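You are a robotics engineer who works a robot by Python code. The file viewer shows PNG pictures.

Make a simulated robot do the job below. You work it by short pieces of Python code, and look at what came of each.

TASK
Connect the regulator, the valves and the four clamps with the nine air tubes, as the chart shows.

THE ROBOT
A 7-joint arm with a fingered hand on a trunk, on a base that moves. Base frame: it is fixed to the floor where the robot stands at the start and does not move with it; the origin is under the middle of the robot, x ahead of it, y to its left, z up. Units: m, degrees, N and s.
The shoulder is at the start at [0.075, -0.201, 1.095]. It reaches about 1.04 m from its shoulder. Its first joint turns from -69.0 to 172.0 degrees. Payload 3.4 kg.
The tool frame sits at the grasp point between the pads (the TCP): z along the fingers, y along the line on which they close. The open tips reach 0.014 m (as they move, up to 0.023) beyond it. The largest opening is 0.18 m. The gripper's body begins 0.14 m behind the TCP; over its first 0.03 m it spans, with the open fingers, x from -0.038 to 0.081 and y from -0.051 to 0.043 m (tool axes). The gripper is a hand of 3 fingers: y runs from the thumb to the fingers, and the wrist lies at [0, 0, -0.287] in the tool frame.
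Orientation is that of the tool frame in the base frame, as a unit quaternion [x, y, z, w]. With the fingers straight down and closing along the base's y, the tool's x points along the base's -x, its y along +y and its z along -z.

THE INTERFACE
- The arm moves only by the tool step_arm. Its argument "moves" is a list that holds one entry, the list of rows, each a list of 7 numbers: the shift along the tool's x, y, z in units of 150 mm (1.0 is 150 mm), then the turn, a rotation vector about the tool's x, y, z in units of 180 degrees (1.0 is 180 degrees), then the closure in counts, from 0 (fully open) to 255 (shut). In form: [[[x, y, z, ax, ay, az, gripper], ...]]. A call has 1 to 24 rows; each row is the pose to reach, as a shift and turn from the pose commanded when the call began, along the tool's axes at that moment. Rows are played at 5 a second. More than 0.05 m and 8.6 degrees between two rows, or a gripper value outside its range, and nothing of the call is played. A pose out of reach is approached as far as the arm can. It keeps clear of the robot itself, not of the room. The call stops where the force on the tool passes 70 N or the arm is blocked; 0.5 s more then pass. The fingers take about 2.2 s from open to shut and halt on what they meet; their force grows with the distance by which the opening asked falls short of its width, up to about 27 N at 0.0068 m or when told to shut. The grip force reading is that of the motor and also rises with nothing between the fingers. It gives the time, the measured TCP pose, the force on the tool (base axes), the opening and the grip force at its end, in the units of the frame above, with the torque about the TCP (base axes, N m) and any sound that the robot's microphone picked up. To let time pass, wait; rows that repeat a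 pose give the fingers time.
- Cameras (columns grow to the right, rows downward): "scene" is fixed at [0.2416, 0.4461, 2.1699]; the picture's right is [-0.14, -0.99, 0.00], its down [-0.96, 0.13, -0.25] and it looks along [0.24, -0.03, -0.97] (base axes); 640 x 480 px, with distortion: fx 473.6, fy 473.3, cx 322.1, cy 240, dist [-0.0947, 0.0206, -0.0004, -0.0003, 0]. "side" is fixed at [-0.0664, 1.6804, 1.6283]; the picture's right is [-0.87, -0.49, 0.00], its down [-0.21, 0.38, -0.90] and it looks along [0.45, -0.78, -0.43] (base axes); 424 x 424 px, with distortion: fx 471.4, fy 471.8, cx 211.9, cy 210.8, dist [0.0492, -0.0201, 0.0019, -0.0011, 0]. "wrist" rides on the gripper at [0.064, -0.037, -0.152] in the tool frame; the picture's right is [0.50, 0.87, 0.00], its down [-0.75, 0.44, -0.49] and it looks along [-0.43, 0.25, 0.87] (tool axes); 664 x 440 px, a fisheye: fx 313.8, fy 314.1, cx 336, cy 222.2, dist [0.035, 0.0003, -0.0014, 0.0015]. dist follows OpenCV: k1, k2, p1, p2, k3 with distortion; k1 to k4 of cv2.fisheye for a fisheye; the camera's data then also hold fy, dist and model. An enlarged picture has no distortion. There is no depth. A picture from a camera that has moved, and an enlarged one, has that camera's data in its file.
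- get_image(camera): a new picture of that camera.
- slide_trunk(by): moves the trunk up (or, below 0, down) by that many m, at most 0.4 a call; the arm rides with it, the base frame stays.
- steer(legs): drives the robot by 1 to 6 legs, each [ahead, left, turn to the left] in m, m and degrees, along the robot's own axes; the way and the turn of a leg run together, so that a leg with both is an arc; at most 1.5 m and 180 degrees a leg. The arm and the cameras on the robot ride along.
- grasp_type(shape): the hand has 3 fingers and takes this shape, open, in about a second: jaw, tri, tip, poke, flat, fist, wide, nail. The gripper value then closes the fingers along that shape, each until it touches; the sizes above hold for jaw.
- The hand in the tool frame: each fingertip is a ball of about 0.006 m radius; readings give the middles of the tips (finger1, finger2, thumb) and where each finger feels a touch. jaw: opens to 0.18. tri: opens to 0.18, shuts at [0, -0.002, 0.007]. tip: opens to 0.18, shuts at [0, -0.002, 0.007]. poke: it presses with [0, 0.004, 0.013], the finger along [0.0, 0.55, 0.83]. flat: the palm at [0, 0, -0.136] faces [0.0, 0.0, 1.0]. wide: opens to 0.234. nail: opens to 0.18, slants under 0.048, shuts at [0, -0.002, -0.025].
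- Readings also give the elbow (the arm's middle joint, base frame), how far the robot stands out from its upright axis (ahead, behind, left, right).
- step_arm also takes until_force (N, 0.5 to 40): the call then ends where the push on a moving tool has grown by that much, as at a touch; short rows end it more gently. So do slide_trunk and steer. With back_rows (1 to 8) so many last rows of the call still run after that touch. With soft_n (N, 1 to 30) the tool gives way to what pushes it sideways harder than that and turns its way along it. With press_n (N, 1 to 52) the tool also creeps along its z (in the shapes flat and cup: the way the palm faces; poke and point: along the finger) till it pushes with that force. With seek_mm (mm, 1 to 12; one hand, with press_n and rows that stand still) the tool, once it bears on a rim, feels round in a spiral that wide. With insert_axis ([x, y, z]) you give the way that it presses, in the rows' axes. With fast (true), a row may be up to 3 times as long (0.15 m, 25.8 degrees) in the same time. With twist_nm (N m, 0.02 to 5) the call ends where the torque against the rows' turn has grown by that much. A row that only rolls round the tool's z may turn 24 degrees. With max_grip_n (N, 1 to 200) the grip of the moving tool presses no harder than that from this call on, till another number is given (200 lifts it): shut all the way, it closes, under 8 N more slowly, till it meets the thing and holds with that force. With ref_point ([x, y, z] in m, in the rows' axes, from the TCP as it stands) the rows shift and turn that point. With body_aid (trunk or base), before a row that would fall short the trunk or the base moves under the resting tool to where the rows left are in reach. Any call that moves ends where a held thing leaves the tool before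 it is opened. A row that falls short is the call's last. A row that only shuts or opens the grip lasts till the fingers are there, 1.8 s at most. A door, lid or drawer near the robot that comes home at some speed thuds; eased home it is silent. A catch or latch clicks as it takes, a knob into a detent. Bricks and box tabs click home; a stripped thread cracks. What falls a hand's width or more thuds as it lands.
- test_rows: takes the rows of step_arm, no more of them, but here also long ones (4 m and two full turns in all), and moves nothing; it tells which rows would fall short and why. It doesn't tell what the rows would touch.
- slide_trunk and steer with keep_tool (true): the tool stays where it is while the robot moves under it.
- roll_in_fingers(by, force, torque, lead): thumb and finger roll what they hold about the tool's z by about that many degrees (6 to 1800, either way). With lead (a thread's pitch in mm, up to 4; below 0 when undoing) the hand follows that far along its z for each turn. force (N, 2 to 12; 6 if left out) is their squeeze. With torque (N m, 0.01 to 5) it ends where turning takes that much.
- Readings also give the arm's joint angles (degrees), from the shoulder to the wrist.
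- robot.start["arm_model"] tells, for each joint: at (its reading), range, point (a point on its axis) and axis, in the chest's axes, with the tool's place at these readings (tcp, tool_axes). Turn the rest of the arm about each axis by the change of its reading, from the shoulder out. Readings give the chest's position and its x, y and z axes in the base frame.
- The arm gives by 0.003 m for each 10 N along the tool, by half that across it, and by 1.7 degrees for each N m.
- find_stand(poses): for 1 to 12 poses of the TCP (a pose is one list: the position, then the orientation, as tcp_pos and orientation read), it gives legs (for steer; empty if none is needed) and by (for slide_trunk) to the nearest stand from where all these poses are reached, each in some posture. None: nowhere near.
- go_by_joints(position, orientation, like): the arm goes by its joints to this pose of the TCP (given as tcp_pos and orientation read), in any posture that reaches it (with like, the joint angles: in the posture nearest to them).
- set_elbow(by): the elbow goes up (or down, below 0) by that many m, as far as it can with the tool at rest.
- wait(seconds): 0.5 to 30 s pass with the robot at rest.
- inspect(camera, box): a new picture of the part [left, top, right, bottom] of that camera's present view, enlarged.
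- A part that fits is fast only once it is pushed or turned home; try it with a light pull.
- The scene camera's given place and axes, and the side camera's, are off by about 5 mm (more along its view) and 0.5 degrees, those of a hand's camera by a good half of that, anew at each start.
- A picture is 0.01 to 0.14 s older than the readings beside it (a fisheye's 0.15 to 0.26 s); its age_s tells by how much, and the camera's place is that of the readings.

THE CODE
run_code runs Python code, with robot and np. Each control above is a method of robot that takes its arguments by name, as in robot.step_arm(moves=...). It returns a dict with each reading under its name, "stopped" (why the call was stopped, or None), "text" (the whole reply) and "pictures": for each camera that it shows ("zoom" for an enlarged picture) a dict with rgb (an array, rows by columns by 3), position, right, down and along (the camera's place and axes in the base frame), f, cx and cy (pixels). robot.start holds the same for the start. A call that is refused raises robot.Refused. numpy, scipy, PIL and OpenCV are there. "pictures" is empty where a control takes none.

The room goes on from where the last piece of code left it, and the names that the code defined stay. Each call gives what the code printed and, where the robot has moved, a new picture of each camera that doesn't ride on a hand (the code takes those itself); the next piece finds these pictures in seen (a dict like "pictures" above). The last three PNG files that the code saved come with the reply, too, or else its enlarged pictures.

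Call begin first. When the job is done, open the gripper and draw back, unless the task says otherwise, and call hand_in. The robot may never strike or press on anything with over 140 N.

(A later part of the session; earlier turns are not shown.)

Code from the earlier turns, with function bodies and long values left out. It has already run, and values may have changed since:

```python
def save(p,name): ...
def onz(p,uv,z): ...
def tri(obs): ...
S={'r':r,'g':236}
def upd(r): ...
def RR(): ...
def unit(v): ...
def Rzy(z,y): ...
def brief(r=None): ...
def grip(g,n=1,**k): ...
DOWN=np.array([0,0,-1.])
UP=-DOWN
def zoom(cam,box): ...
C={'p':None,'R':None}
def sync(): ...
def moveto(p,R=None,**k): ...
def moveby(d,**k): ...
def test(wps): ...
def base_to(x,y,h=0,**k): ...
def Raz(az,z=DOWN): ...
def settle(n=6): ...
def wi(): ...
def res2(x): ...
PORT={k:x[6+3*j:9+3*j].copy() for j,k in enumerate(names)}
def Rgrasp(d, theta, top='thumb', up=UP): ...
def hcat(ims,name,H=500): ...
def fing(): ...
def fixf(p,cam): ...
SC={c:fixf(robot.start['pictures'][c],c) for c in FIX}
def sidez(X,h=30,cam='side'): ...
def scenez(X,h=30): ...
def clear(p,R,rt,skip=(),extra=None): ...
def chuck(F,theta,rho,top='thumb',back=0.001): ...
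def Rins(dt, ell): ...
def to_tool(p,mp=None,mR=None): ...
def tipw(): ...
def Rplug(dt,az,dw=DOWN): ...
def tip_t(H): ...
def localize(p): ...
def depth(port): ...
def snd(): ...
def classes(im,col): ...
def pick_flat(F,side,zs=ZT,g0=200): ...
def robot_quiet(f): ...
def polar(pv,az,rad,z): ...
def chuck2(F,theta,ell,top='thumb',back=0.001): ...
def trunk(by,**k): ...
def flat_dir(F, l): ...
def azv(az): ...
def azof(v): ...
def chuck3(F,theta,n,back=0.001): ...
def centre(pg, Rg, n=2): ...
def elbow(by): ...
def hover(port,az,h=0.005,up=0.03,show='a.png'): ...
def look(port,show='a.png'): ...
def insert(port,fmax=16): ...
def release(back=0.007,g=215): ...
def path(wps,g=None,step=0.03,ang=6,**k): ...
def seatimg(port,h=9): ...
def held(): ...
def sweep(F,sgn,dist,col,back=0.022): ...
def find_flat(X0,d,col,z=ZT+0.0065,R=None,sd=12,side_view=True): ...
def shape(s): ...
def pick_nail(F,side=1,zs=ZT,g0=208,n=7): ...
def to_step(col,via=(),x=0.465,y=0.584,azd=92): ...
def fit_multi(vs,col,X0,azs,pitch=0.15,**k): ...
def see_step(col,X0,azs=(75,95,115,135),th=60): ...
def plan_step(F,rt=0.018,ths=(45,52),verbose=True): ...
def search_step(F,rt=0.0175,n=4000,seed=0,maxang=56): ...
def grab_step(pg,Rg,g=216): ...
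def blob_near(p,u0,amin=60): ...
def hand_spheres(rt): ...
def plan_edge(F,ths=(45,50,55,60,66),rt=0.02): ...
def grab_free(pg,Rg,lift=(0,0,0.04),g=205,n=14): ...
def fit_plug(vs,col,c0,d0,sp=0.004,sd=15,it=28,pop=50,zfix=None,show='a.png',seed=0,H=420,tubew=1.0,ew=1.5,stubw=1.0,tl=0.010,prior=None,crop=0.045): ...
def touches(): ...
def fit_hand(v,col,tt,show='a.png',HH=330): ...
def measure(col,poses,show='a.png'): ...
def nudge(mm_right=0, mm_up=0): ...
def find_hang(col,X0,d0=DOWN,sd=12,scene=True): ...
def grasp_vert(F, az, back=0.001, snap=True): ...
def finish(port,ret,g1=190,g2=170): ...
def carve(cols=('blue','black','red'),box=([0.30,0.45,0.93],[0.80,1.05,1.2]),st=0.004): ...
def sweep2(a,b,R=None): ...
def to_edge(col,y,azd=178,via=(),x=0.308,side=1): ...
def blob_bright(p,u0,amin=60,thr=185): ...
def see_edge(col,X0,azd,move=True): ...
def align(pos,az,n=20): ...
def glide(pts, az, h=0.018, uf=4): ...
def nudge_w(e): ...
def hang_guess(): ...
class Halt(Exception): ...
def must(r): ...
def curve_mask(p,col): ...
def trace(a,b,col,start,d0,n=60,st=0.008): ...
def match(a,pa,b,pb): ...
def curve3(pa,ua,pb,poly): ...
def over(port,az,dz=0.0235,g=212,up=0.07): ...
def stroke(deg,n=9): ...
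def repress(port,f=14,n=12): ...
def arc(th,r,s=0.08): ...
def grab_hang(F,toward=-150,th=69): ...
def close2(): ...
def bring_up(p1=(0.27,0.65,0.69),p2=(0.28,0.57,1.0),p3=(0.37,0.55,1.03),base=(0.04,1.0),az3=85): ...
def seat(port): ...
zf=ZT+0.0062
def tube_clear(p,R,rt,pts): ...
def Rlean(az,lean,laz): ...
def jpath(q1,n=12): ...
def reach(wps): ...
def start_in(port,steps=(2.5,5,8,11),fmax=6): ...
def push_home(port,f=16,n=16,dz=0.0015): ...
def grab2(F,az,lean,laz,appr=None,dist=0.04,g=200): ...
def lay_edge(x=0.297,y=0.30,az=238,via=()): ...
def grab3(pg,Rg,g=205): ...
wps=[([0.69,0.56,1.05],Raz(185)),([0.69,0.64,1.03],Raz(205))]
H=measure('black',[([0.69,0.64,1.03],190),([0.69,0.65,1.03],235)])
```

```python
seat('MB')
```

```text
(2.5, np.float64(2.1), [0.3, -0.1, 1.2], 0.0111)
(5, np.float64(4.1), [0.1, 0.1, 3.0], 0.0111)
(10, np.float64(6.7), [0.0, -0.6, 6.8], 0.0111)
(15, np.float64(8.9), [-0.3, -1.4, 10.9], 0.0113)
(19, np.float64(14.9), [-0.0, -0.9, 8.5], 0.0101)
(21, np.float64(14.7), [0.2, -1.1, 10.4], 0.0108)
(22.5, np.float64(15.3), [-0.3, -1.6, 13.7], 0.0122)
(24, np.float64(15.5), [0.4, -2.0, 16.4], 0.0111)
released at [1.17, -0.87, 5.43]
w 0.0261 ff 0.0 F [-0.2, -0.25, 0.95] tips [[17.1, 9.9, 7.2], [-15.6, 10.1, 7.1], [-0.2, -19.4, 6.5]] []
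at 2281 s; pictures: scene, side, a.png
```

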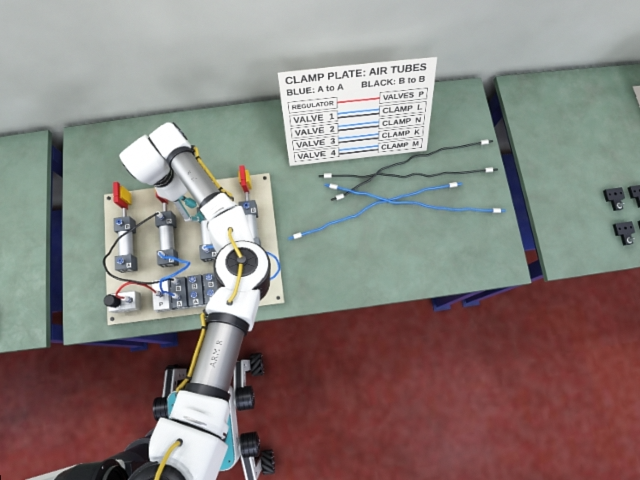

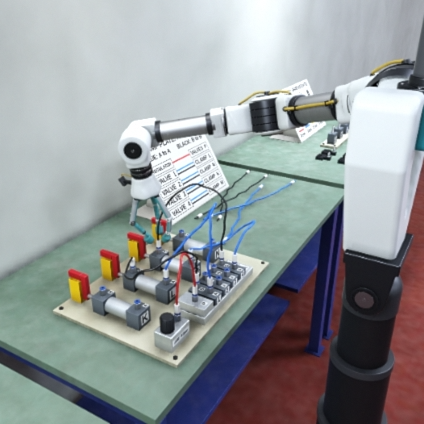

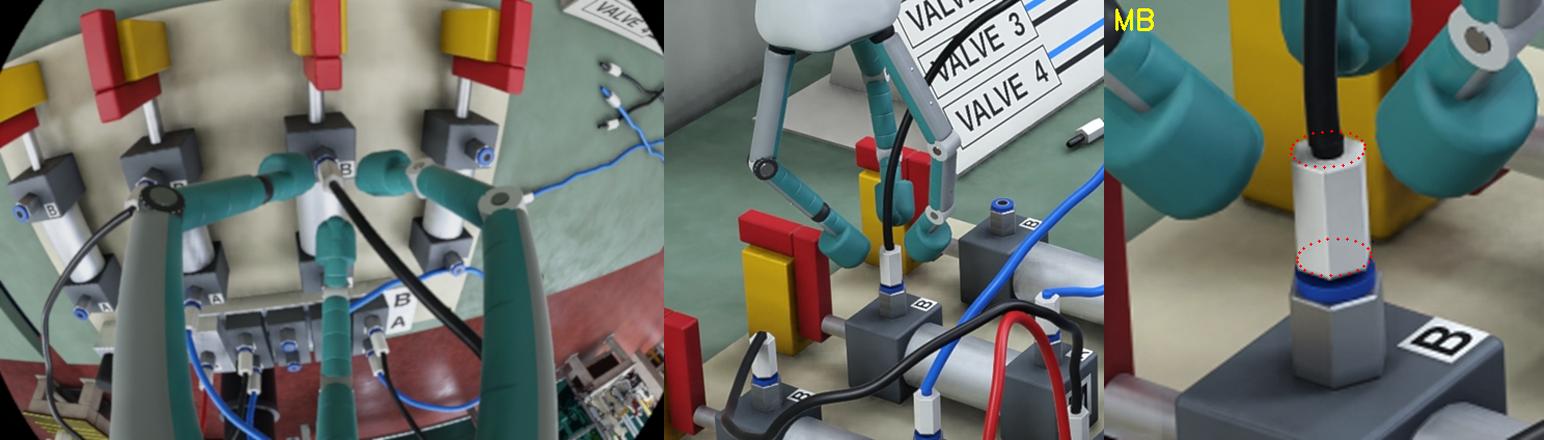

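```python
must(moveby([0.01,0.015,0.02],g=195,step=0.006,until_force=2.5)); must(moveby([0.025,0.04,0.03],step=0.008,until_force=2.5)); must(moveby([0.0,0.0,0.19],step=0.02,until_force=2.5))
must(moveto([0.60,0.45,1.22],Raz(200),step=0.025,ang=7)); must(moveto([0.33,0.30,1.15],Raz(200),step=0.025,ang=7)); settle()
hcat([sidez([0.52,0.72,1.02],80),scenez([0.55,0.72,0.98],80)],'b.png',560)
```

```text
at 2300 s; pictures: scene, side, b.png
```

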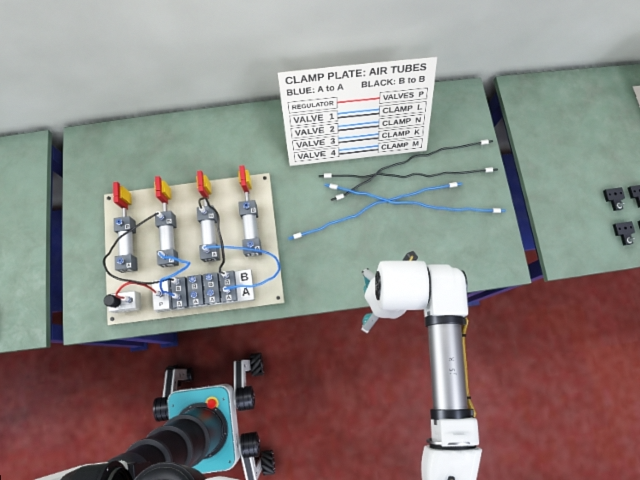

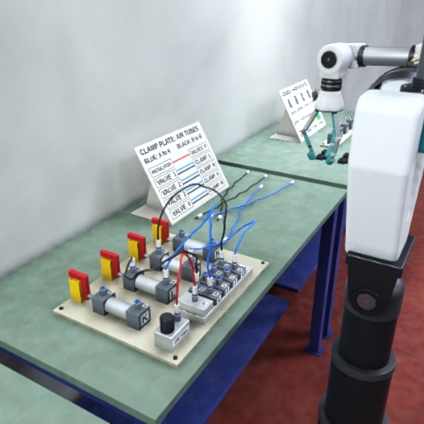

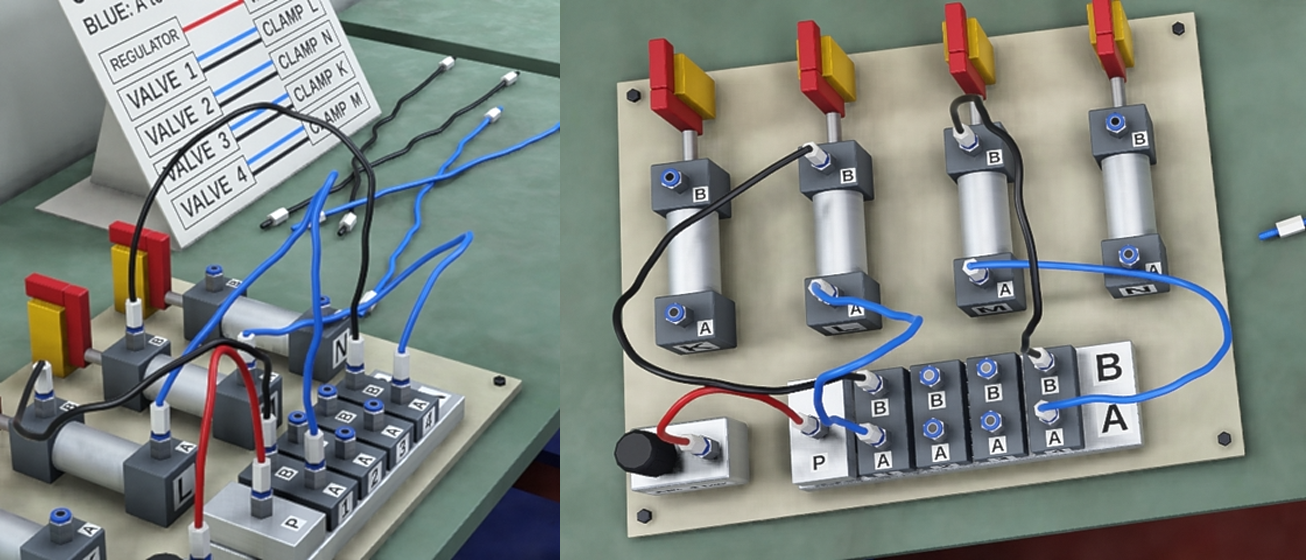

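```python
k=fixf(zoom('scene',[275,125,525,312]),'scene'); save(k,'b.png')
Xb=onz(k,(562,220),zf); db=unit(onz(k,(586,221),zf)-Xb); print(Xb,azof(db))
must(moveto([0.35,0.35,1.12],Raz(90),step=0.025,ang=7))
base_to(0.01,0.44); settle(10); sync(); shape('jaw'); brief()
R=Rzy(DOWN,np.cross(UP,db)); print(azof(R[:,1]),test([(Xb+[0,0,0.1],R),(Xb,R)]).split('\n')[0][:150])
R2=Rzy(DOWN,-np.cross(UP,db)); print(azof(R2[:,1]),test([(Xb+[0,0,0.1],R2),(Xb,R2)]).split('\n')[0][:150])
```

```text
[ 0.5791 -0.1419  0.8562] -100.7
t 2310.2 pos [0.3241, -0.1038, 1.1209] q [0.001, 1.0, -0.001, -0.002] F [0.0, 0.0, 0.4]  w 0.1804 ff 0.1 J [69.9, 104.1, -77.1, 105.1, -87.5, 82.5, 91.4] stop None
-10.7 every row is in reach
169.3 every row is in reach
at 2310 s; pictures: scene, side, b.png
```

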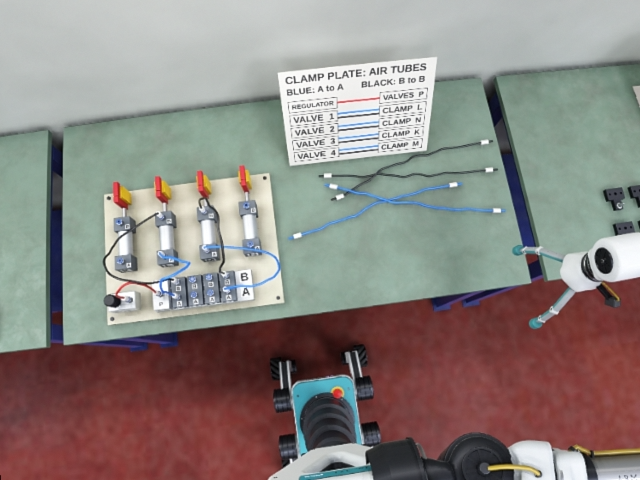

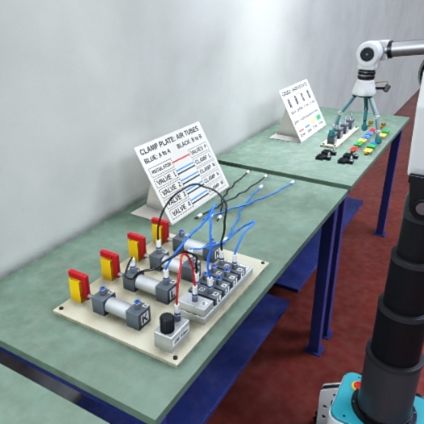

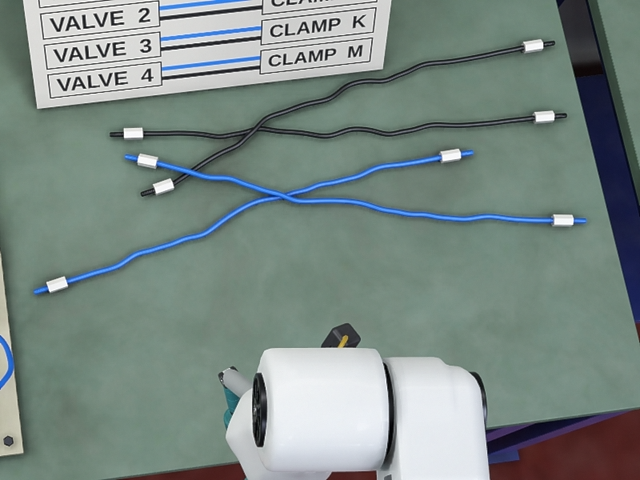

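```python
F=find_flat(Xb,db,'blue',z=zf,side_view=False,R=R2)
r=pick_nail(F,side=-1); print(held()); brief()
```

```text
{'c': array([ 0.5788, -0.1411,  0.8562]), 'd': array([-0.1539, -0.9881,  0.    ]), 'a': array([ 0.9881, -0.1539,  0.0079]), 'b': array([-0.0078,  0.0012,  1.    ]), 's': 449}
touch z 0.8325
w 0.0336 ff 0.0 F [-0.6, -0.5, 1.6] tips [[20.0, 11.0, -25.0], [-20.0, 10.6, -25.1], [-0.9, -23.0, -25.2]] ['touch: [-, -, [0.0002, -0.0229, -0.018]]']
w 0.0172 ff 6.9 F [-1.07, -0.56, 3.31] tips [[12.9, 7.4, -25.6], [-10.7, 7.1, -26.8], [0.0, -13.4, -26.9]] ['touch: [[0.0089, 0.0049, -0.0247], [-0.0094, 0.0023, -0.0239], [0.0003, -0.0105, -0.0245]]']
w 0.014 ff 6.5 F [0.24, 0.14, -0.45] tips [[10.0, 6.8, -25.8], [-9.7, 6.5, -24.6], [0.1, -12.6, -26.5]] ['touch: [[0.0093, 0.0023, -0.022], [-0.009, 0.0007, -0.0208], [-0.0017, -0.0087, -0.0243]]']
True
t 2333.5 pos [0.5761, -0.1407, 0.8558] q [-0.652, 0.758, 0.0, 0.002] F [-0.4, 0.0, 0.1] [0.24, 0.14, -0.45] w 0.014 ff 6.5 J [58.1, 50.4, -78.9, 29.3, -87.6, 65.5, -15.2] stop None
    ['touch: [[0.0093, 0.0023, -0.022], [-0.009, 0.0007, -0.0208], [-0.0017, -0.0087, -0.0243]]']
at 2334 s; pictures: scene, side, a.png, b.png
```

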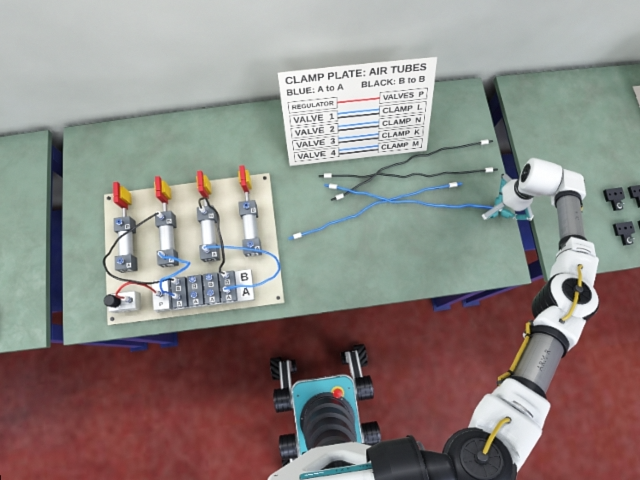

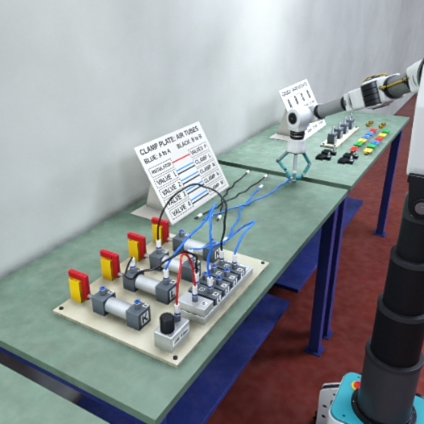

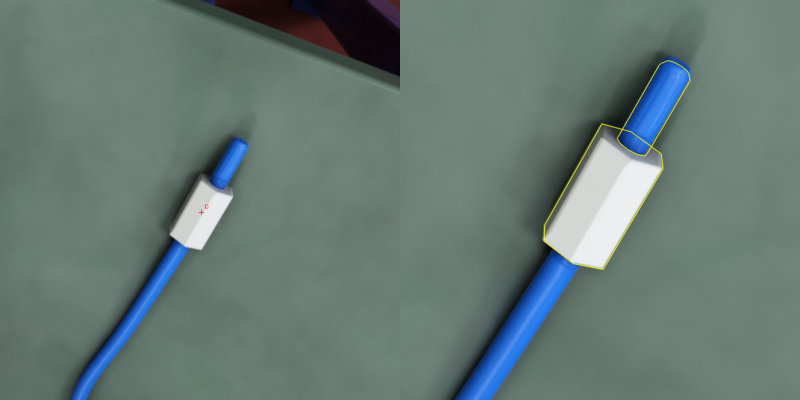

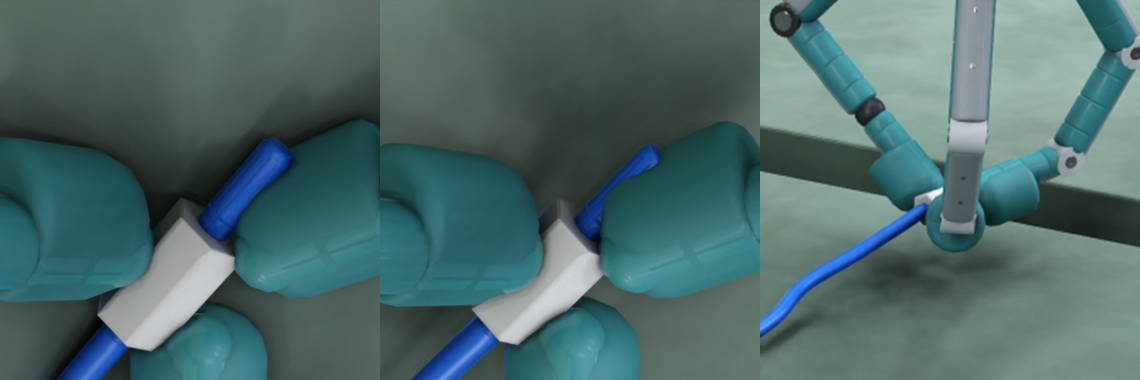

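```python
def lay_edge2(pts,g=200):
    o=np.array([0,0,-0.027]); wps=[(np.array(v[:3])+o,Raz(v[3])) for v in pts]
    reach(wps); must(path(wps,step=0.012,ang=5)); settle(); fing()
    if not held(): raise Halt('lost')
    x,y=pts[-1][:2]; i0=wi(); moveby([0.002,0,-0.008],step=0.003,until_force=2)
    grip(g,2); upd(robot.wait(seconds=1))
    must(moveby([0,0,0.07],step=0.008,until_force=2.5)); moveto([x+0.01,y,0.97],step=0.02); shape('tri'); grip(120,2); settle()
    hcat([i0,wi(),sidez([x+0.02,y,0.85],30)],'b.png',400)
lay_edge2([[0.50,-0.125,0.90,155],[0.40,-0.06,0.895,135],[0.305,0.035,0.868,122]])
```

```text
w 0.0124 ff 7.0 F [0.12, 0.15, 0.4] tips [[10.4, 6.4, -25.1], [-8.6, 5.2, -25.0], [0.0, -10.9, -26.6]] ['touch: [[0.0077, 0.0022, -0.0195], [-0.008, 0.0018, -0.0222], [-0.0021, -0.0088, -0.0214]]']
at 2353 s; pictures: scene, side, b.png
```

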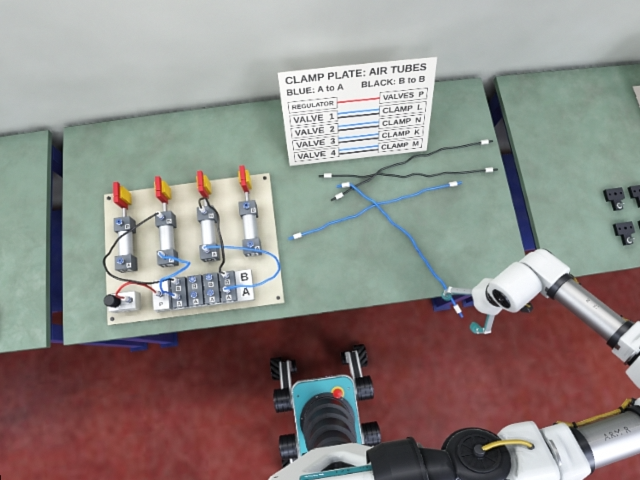

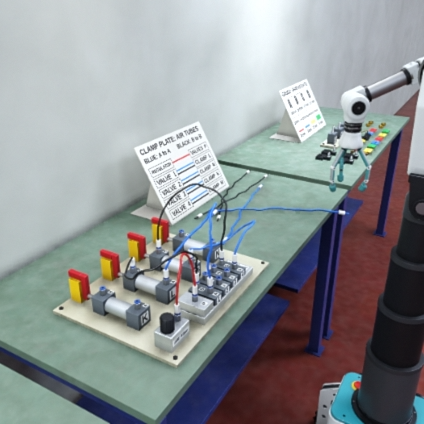

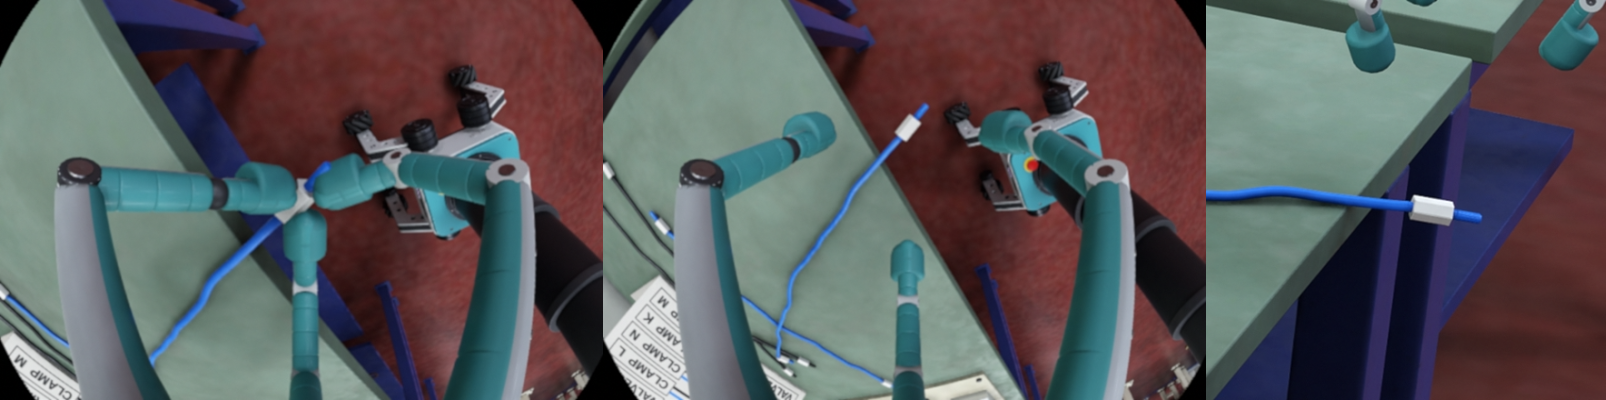

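```python
Xe,e=tri([(SC['side'],(342,213)),(wi(),((908-603)*1.1,128*1.1))]); print(Xe,e)
must(moveto(Xe+[0.025,0.01,0.10],Rgrasp(azv(-140),15),g=90,step=0.02,ang=6)); settle(); brief()
F=see_edge('blue',Xe,-140,move=False)
if F: rf=plan_edge(F); print('pitch',np.degrees(np.arcsin(F['d'][2])))
```

```text
[0.3119 0.0357 0.8486] [0.0015550959810072503, 0.0015550959810072605]
t 2357.3 pos [0.3368, 0.0466, 0.9467] q [0.417, 0.899, -0.12, -0.054] F [0.3, -0.8, -0.4] [-0.07, -0.01, 0.12] w 0.117 ff 0.1 J [32.1, 71.6, -52.7, 108.0, -113.6, 92.6, 173.0] stop None
[0.3115 0.035  0.8521] [0.0006832921676631239, 0.0006832921676632426]
{'c': array([0.3124, 0.0344, 0.8495]), 'd': array([-0.9156, -0.3821, -0.1254]), 'a': array([-0.1128, -0.0553,  0.9921]), 'b': array([-0.386 ,  0.9225,  0.0075]), 's': 929} -157.3
flat at 0
45 [(-60, -0.0219), (-30, -0.0175), (-15, -0.013), (0, -0.003), (15, 0.0053), (30, -0.0009), (60, -0.0196)]
50 [(-60, -0.0237), (-30, -0.0207), (-15, -0.0138), (0, -0.006), (15, 0.0036), (30, -0.0065), (60, -0.0229)]
55 [(-60, -0.0229), (-30, -0.0226), (-15, -0.0139), (0, -0.009), (15, -0.0017), (30, -0.0116), (60, -0.0237)]
60 [(-60, -0.0228), (-30, -0.024), (-15, -0.0176), (0, -0.0121), (15, -0.0064), (30, -0.016), (60, -0.0221)]
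66 [(-60, -0.0223), (-30, -0.0239), (-15, -0.022), (0, -0.0131), (15, -0.0116), (30, -0.0209), (60, -0.0229)]
pitch -7.202489095983163
at 2357 s; pictures: scene, side, a.png
```

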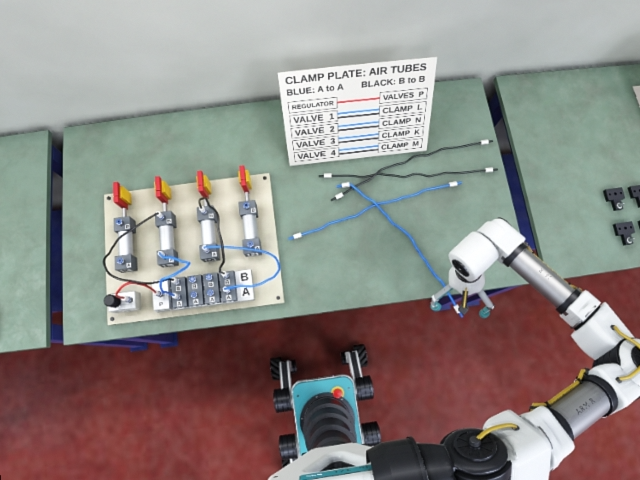

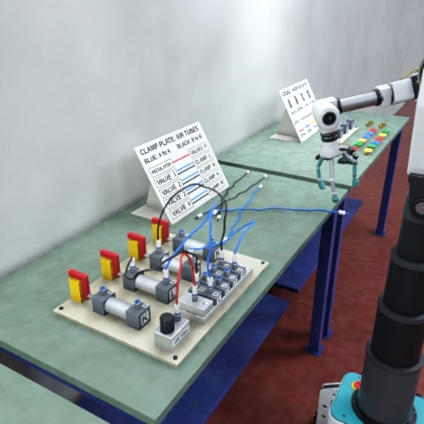

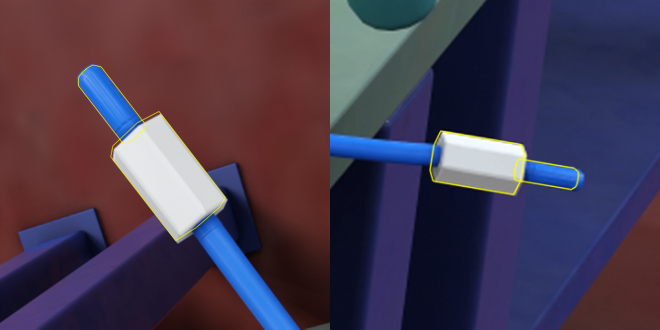

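```python
must(moveto([0.33,0.06,1.0],Raz(70),step=0.02,ang=6))
base_to(-0.03,0.72,keep_tool=True); settle(10); sync(); brief()
for th in (42,45,48):
    print(th,[(rho,clear(*chuck(F,th,rho),0.02)[0]) for rho in (15,19,23,27,31)])
pg,Rg=chuck(F,45,23); print(pg,Rg[:,2],azof(Rg[:,1]),test([(pg-0.055*Rg[:,2],Rg),(pg,Rg)]).split('\n')[0][:200])
print([clear(pg-t*Rg[:,2],Rg,0.023)[0] for t in (0.05,0.04,0.03,0.02,0.01)])
```

```text
t 2365.8 pos [0.3296, 0.0622, 0.9987] q [0.175, 0.984, -0.002, -0.001] F [0.1, 1.4, 0.5] [-0.14, -0.03, -0.28] w 0.117 ff 0.0 J [25.7, 92.9, -51.7, 77.3, -81.7, 65.2, 93.7] stop None
42 [(15, 0.0066), (19, 0.0085), (23, 0.0062), (27, 0.0036), (31, 0.0014)]
45 [(15, 0.0055), (19, 0.0058), (23, 0.003), (27, 0.0006), (31, -0.0022)]
48 [(15, 0.0044), (19, 0.0026), (23, -0.0001), (27, -0.0023), (31, -0.0057)]
[0.3165 0.0382 0.8547] [-0.4657 -0.4937 -0.7344] 3.2 every row is in reach
[0.0176, 0.0111, 0.0066, 0.0052, 0.0037]
at 2366 s; pictures: scene, side
```

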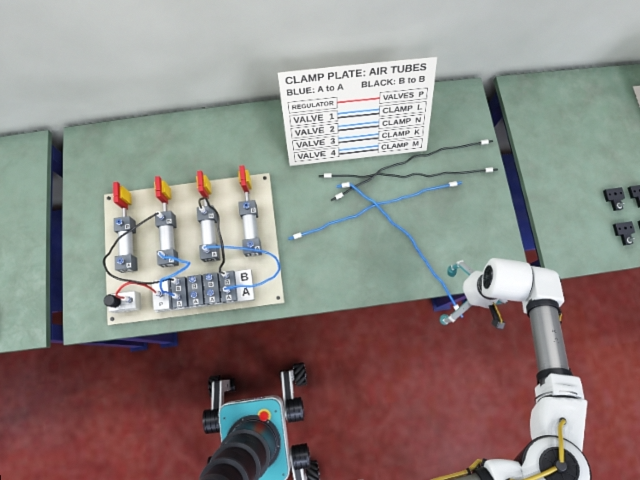

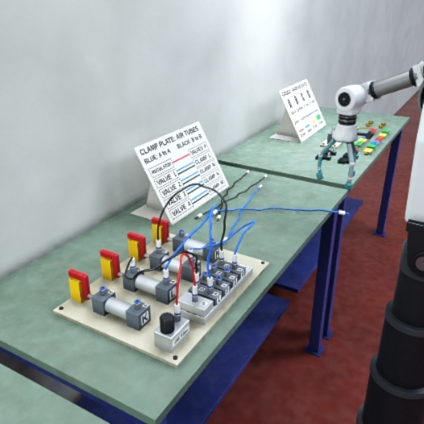

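```python
pg,Rg=chuck(F,45,22); grab3(pg,Rg,g=208); fing()
```

```text
off [ 0.2271  0.451  -0.4569]
t 2377.2 pos [0.3168, 0.0386, 0.8543] q [0.585, 0.726, -0.36, -0.035] F [-0.2, -0.3, 1.0] [0.23, 0.09, -0.02] w 0.0298 ff 0.1 J [37.2, 56.5, -53.4, 52.9, -139.5, 93.2, 164.7] stop None
w 0.0298 ff 0.1 F [0.23, 0.09, -0.02] tips [[17.9, 10.3, 7.5], [-18.4, 10.0, 7.3], [0.4, -20.7, 7.1]] []
at 2377 s; pictures: scene, side, b.png
```

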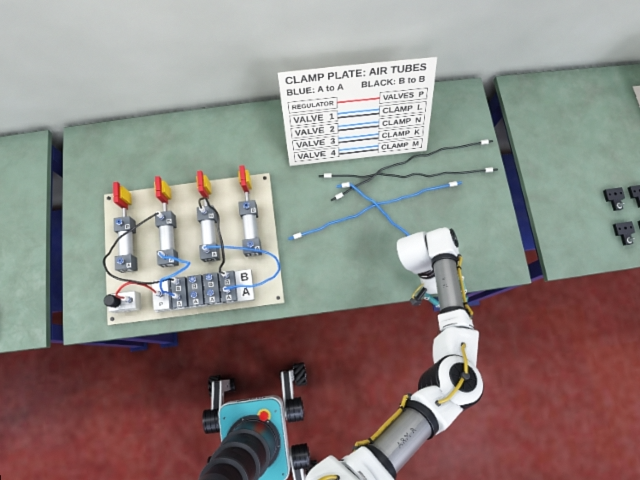

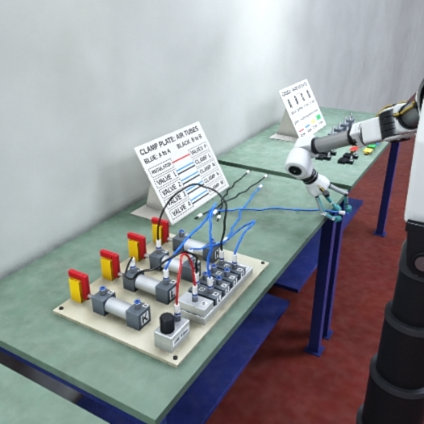

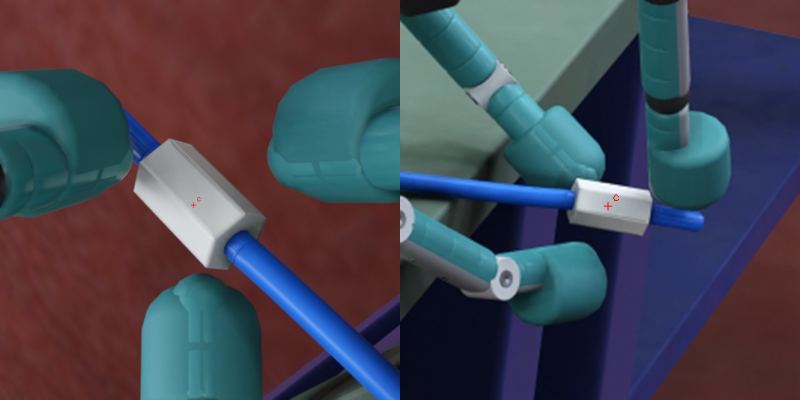

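```python
print(close2()); brief()
hcat([fixf(zoom('scene',[130,100,530,400]),'scene')],'c.png',750)
hcat([wi(),fixf(zoom('side',[100,80,424,404]),'side')],'b.png',600)
```

```text
w 0.0118 ff 6.9 F [0.19, -0.09, -0.22] tips [[9.3, 6.7, 5.8], [-10.1, 6.5, 7.2], [0.0, -9.7, 6.0]] ['touch: [[0.0068, 0.004, 0.0051], [-0.0058, 0.0048, 0.0061], [-0.0004, -0.0061, 0.0084]]']
w 0.0121 ff 13.3 F [-0.13, -0.08, 0.05] tips [[9.3, 6.7, 5.8], [-8.3, 6.0, 7.3], [0.0, -7.9, 5.9]] ['touch: [[0.0072, 0.0039, 0.0054], [-0.0062, 0.0053, 0.0057], [-0.001, -0.0054, 0.0075]]']
True
t 2380.2 pos [0.3167, 0.0386, 0.8543] q [0.585, 0.726, -0.36, -0.036] F [-0.7, 0.2, -1.1] [-0.13, -0.08, 0.05] w 0.0121 ff 13.3 J [37.2, 56.5, -53.4, 52.9, -139.5, 93.2, 164.7] stop None
    ['touch: [[0.0072, 0.0039, 0.0054], [-0.0062, 0.0053, 0.0057], [-0.001, -0.0054, 0.0075]]']
at 2380 s; pictures: scene, side, a.png, c.png, b.png
```

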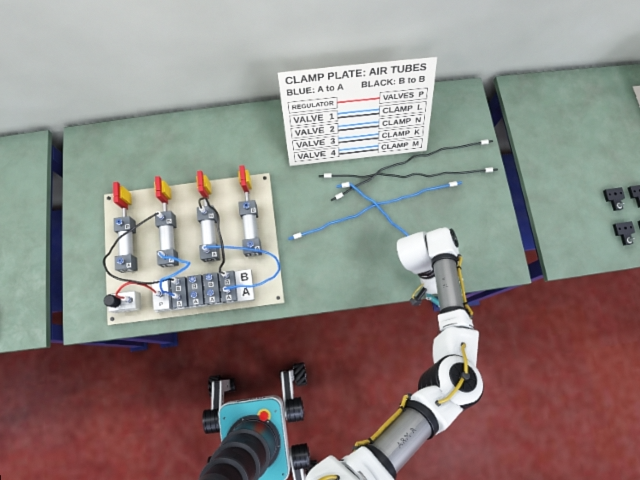

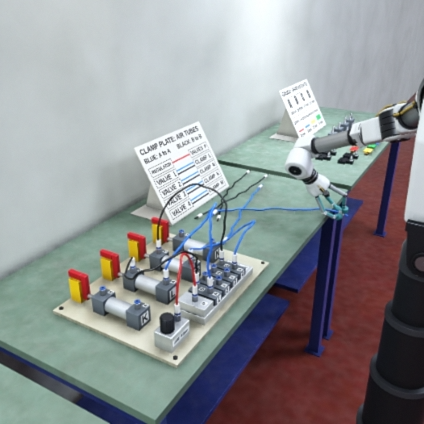

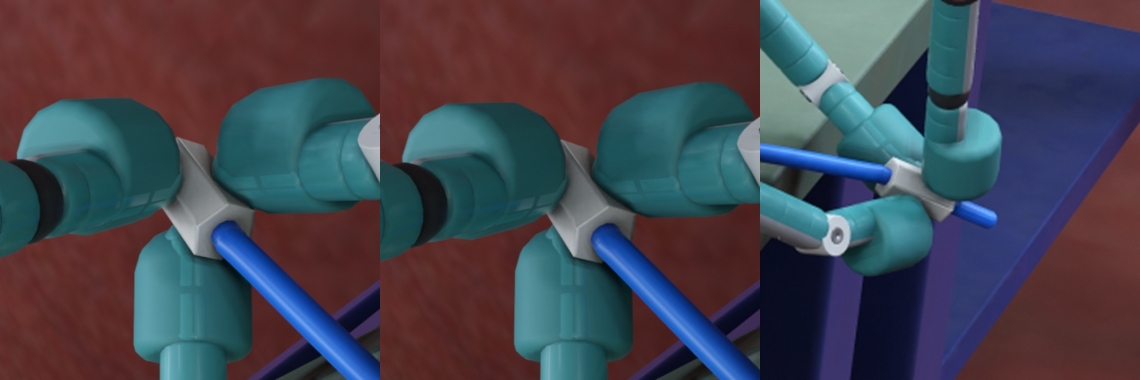

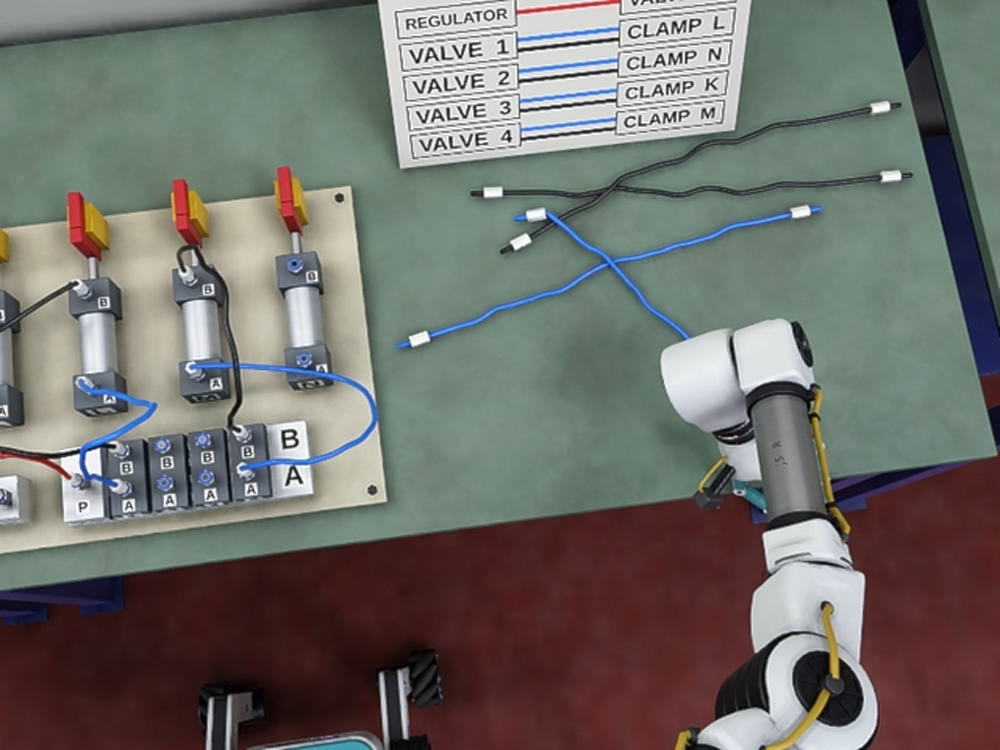

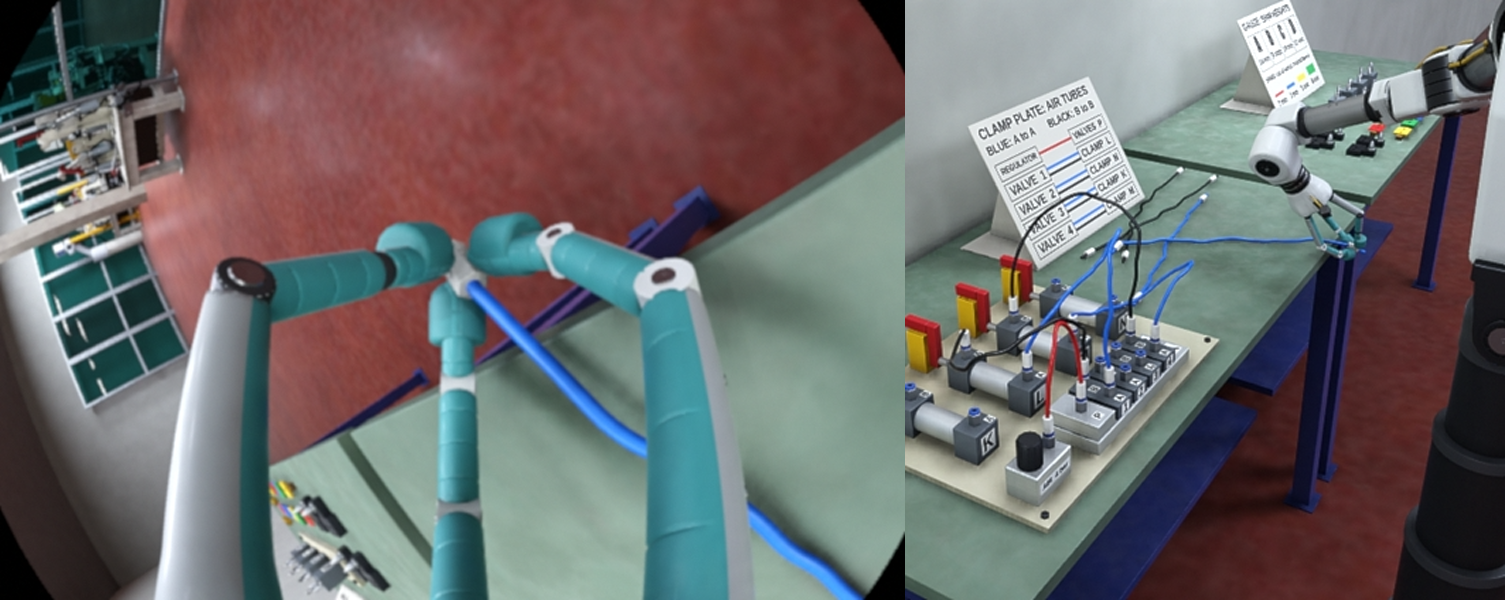

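```python
print(RR()[:,2], azof(RR()[:,1]), S['r']['robot x, y, heading'], S['r']['chest position'], S['r']['elbow'])
R0=C['R'].copy(); p0=C['p'].copy()
wps=[(p0+[0,0,0.04],R0),(np.array([0.34,0.09,1.02]),Raz(30)),(np.array([0.38,0.16,1.18]),Raz(60)),(np.array([0.38,0.2,1.29]),Raz(90))]
print(test(wps))
```

```text
[-0.4734 -0.4805 -0.7383] 3.9 [-0.028, 0.7139, -0.3] [-0.027, 0.7089, 1.4298] [0.1448, 0.2092, 1.257]
every row is in reach
fingertips at the last pose, as now bent (base frame): [[0.369, 0.206, 1.285], [0.388, 0.206, 1.284], [0.379, 0.192, 1.285]]
at 2380 s; pictures: scene, side
```

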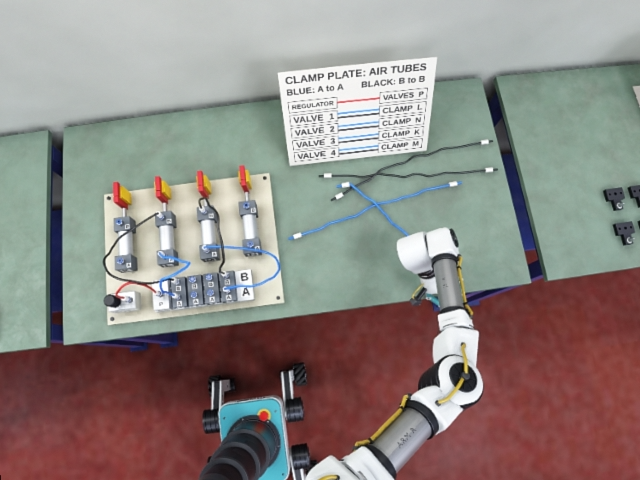

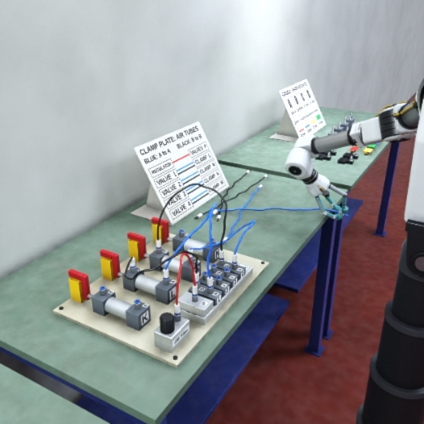

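```python
must(path(wps[:1],step=0.008,until_force=3)); fing()
must(path(wps[1:2],step=0.014,ang=4)); fing(); brief()
hcat([wi(),fixf(zoom('side',[150,80,424,354]),'side')],'b.png',500)
```

```text
w 0.0124 ff 12.9 F [0.0, 0.1, -0.7] tips [[9.3, 6.7, 5.8], [-8.9, 5.8, 6.4], [0.0, -7.9, 5.9]] ['touch: [[0.0072, 0.0036, 0.0055], [-0.0061, 0.005, 0.005], [-0.0003, -0.0043, 0.0069]]']
w 0.0111 ff 12.7 F [0.2, 0.7, 0.3] tips [[8.6, 7.6, 6.4], [-8.9, 5.8, 6.4], [0.0, -7.9, 5.9]] ['touch: [[0.006, 0.0051, 0.0056], [-0.0052, 0.0039, 0.0058], [-0.0002, -0.0036, 0.0069]]']
t 2385.4 pos [0.3415, 0.0893, 1.0209] q [0.5, 0.866, 0.002, 0.0] F [0.2, 0.7, 0.3]  w 0.0111 ff 12.7 J [22.9, 93.7, -45.5, 81.8, -83.3, 68.1, 138.4] stop None
    ['touch: [[0.006, 0.0051, 0.0056], [-0.0052, 0.0039, 0.0058], [-0.0002, -0.0036, 0.0069]]']
at 2386 s; pictures: scene, side, b.png
```

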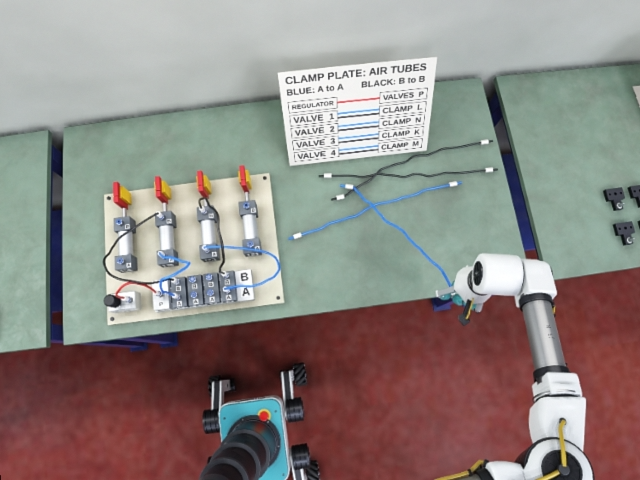

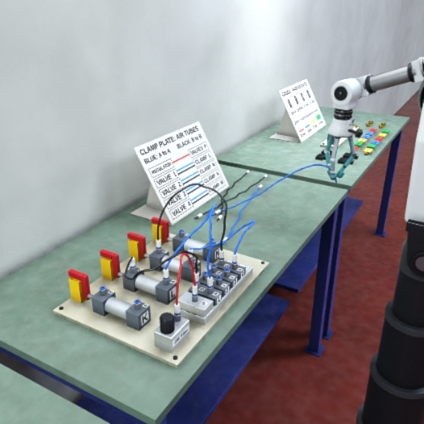

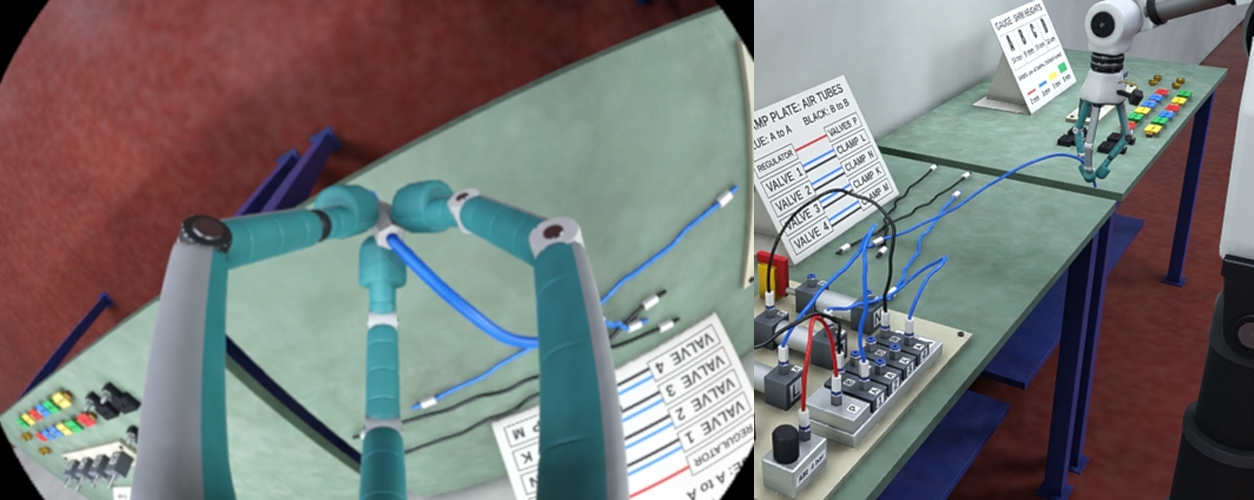

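```python
must(path(wps[2:],step=0.016,ang=4)); settle(); fing(); brief()
hcat([wi(),fixf(zoom('side',[150,20,424,294]),'side')],'b.png',500)
```

```text
w 0.0111 ff 12.9 F [0.38, -0.52, -0.23] tips [[9.3, 5.2, 5.7], [-8.5, 4.2, 5.7], [-0.4, -9.3, 6.8]] ['touch: [[0.007, 0.0027, 0.006], [-0.0047, 0.0032, 0.0057], [0.0003, -0.0062, 0.007]]']
t 2394.5 pos [0.3793, 0.2006, 1.2913] q [0.0, 1.0, 0.0, -0.001] F [-0.3, -0.7, -0.5] [0.38, -0.52, -0.23] w 0.0111 ff 12.9 J [62.9, 82.0, -36.9, 91.3, -93.8, 116.4, 96.6] stop None
    ['touch: [[0.007, 0.0027, 0.006], [-0.0047, 0.0032, 0.0057], [0.0003, -0.0062, 0.007]]']
at 2395 s; pictures: scene, side, b.png
```

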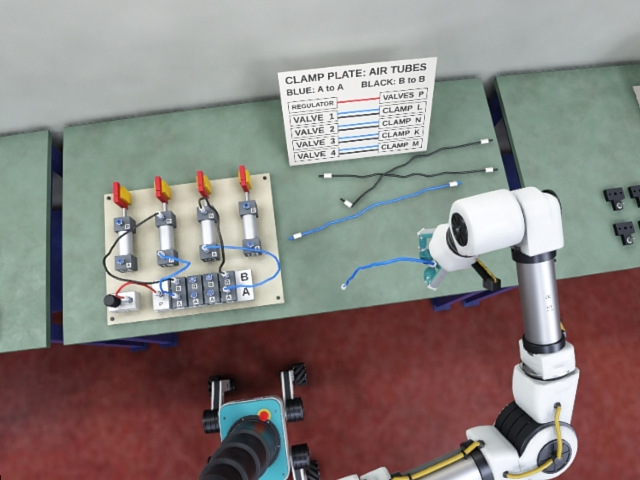

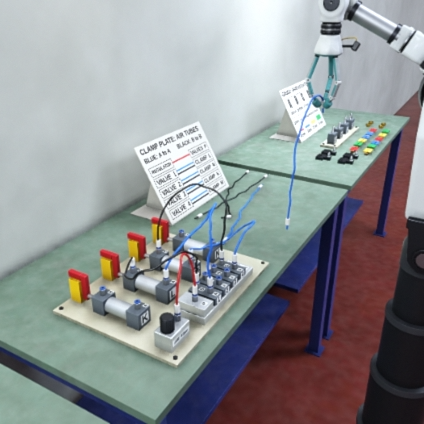

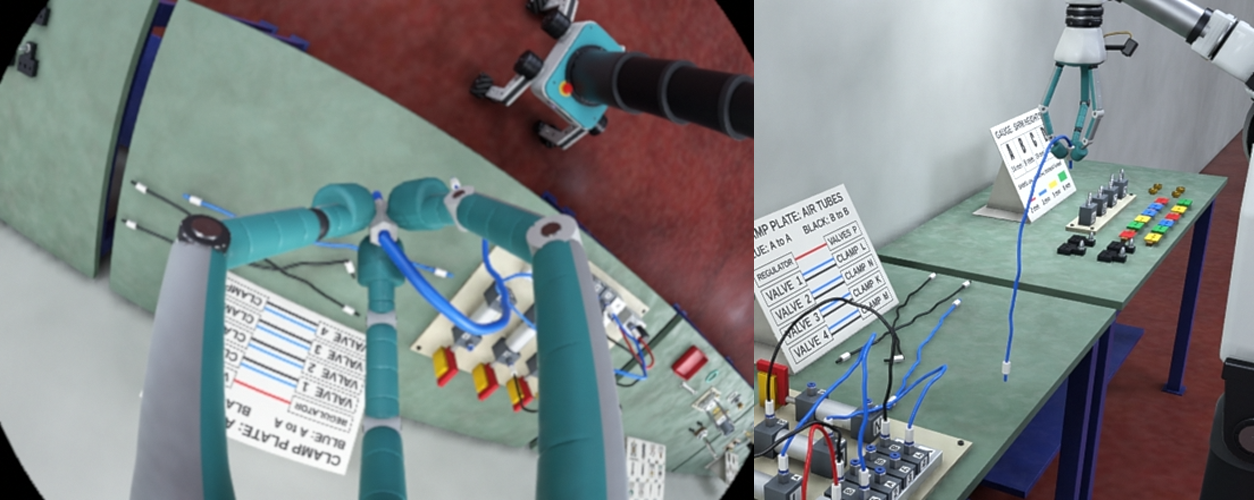

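```python
wps=[(np.array([0.37,0.22,1.29]),Raz(130)),(np.array([0.37,0.26,1.25]),Raz(170))]
reach(wps); must(path(wps,step=0.016,ang=4)); settle(); fing(); brief()
r=base_to(0.02,1.05); settle(8); sync(); fing(); brief(); print(S['r']['robot x, y, heading'],S['r']['chest position'],S['r']['elbow'])
print(test([(np.array([0.42,0.8,1.23]),Raz(165)),(np.array([0.42,1.0,1.2]),Raz(155)),(np.array([0.50,0.99,1.10]),Raz(150)),(np.array([0.567,0.944,1.0]),Raz(150))]))
```

```text
w 0.0117 ff 12.7 F [0.11, -0.1, -0.35] tips [[9.0, 6.0, 5.8], [-8.5, 4.7, 5.2], [-0.2, -8.9, 5.3]] ['touch: [[0.0066, 0.0037, 0.0059], [-0.0061, 0.0036, 0.0057], [0.0003, -0.005, 0.0065]]']
t 2404.3 pos [0.369, 0.2604, 1.2497] q [-0.643, 0.766, -0.002, 0.0] F [0.5, 0.0, -0.7] [0.11, -0.1, -0.35] w 0.0117 ff 12.7 J [57.1, 83.0, -38.1, 102.2, -90.1, 109.6, 27.1] stop None
    ['touch: [[0.0066, 0.0037, 0.0059], [-0.0061, 0.0036, 0.0057], [0.0003, -0.005, 0.0065]]']
w 0.0117 ff 13.2 F [0.07, -0.04, -0.51] tips [[9.1, 6.4, 6.4], [-9.0, 4.7, 5.3], [-0.1, -9.3, 5.7]] ['touch: [[0.0062, 0.0038, 0.0063], [-0.0047, 0.0032, 0.0058], [0.0004, -0.0046, 0.0072]]']
t 2412.2 pos [0.417, 0.5908, 1.2486] q [-0.644, 0.765, 0.0, 0.001] F [-0.5, -0.7, 0.1] [0.07, -0.04, -0.51] w 0.0117 ff 13.2 J [56.8, 83.4, -38.2, 101.8, -90.0, 109.2, 26.5] stop None
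    ['touch: [[0.0062, 0.0038, 0.0063], [-0.0047, 0.0032, 0.0058], [0.0004, -0.0046, 0.0072]]']
[0.0176, 1.0525, 0.0] [0.0182, 1.044, 1.4374] [0.101, 0.4728, 1.4252]
every row is in reach
fingertips at the last pose, as now bent (base frame): [[0.557, 0.943, 0.996], [0.566, 0.957, 0.996], [0.575, 0.943, 0.996]]
at 2412 s; pictures: scene, side
```

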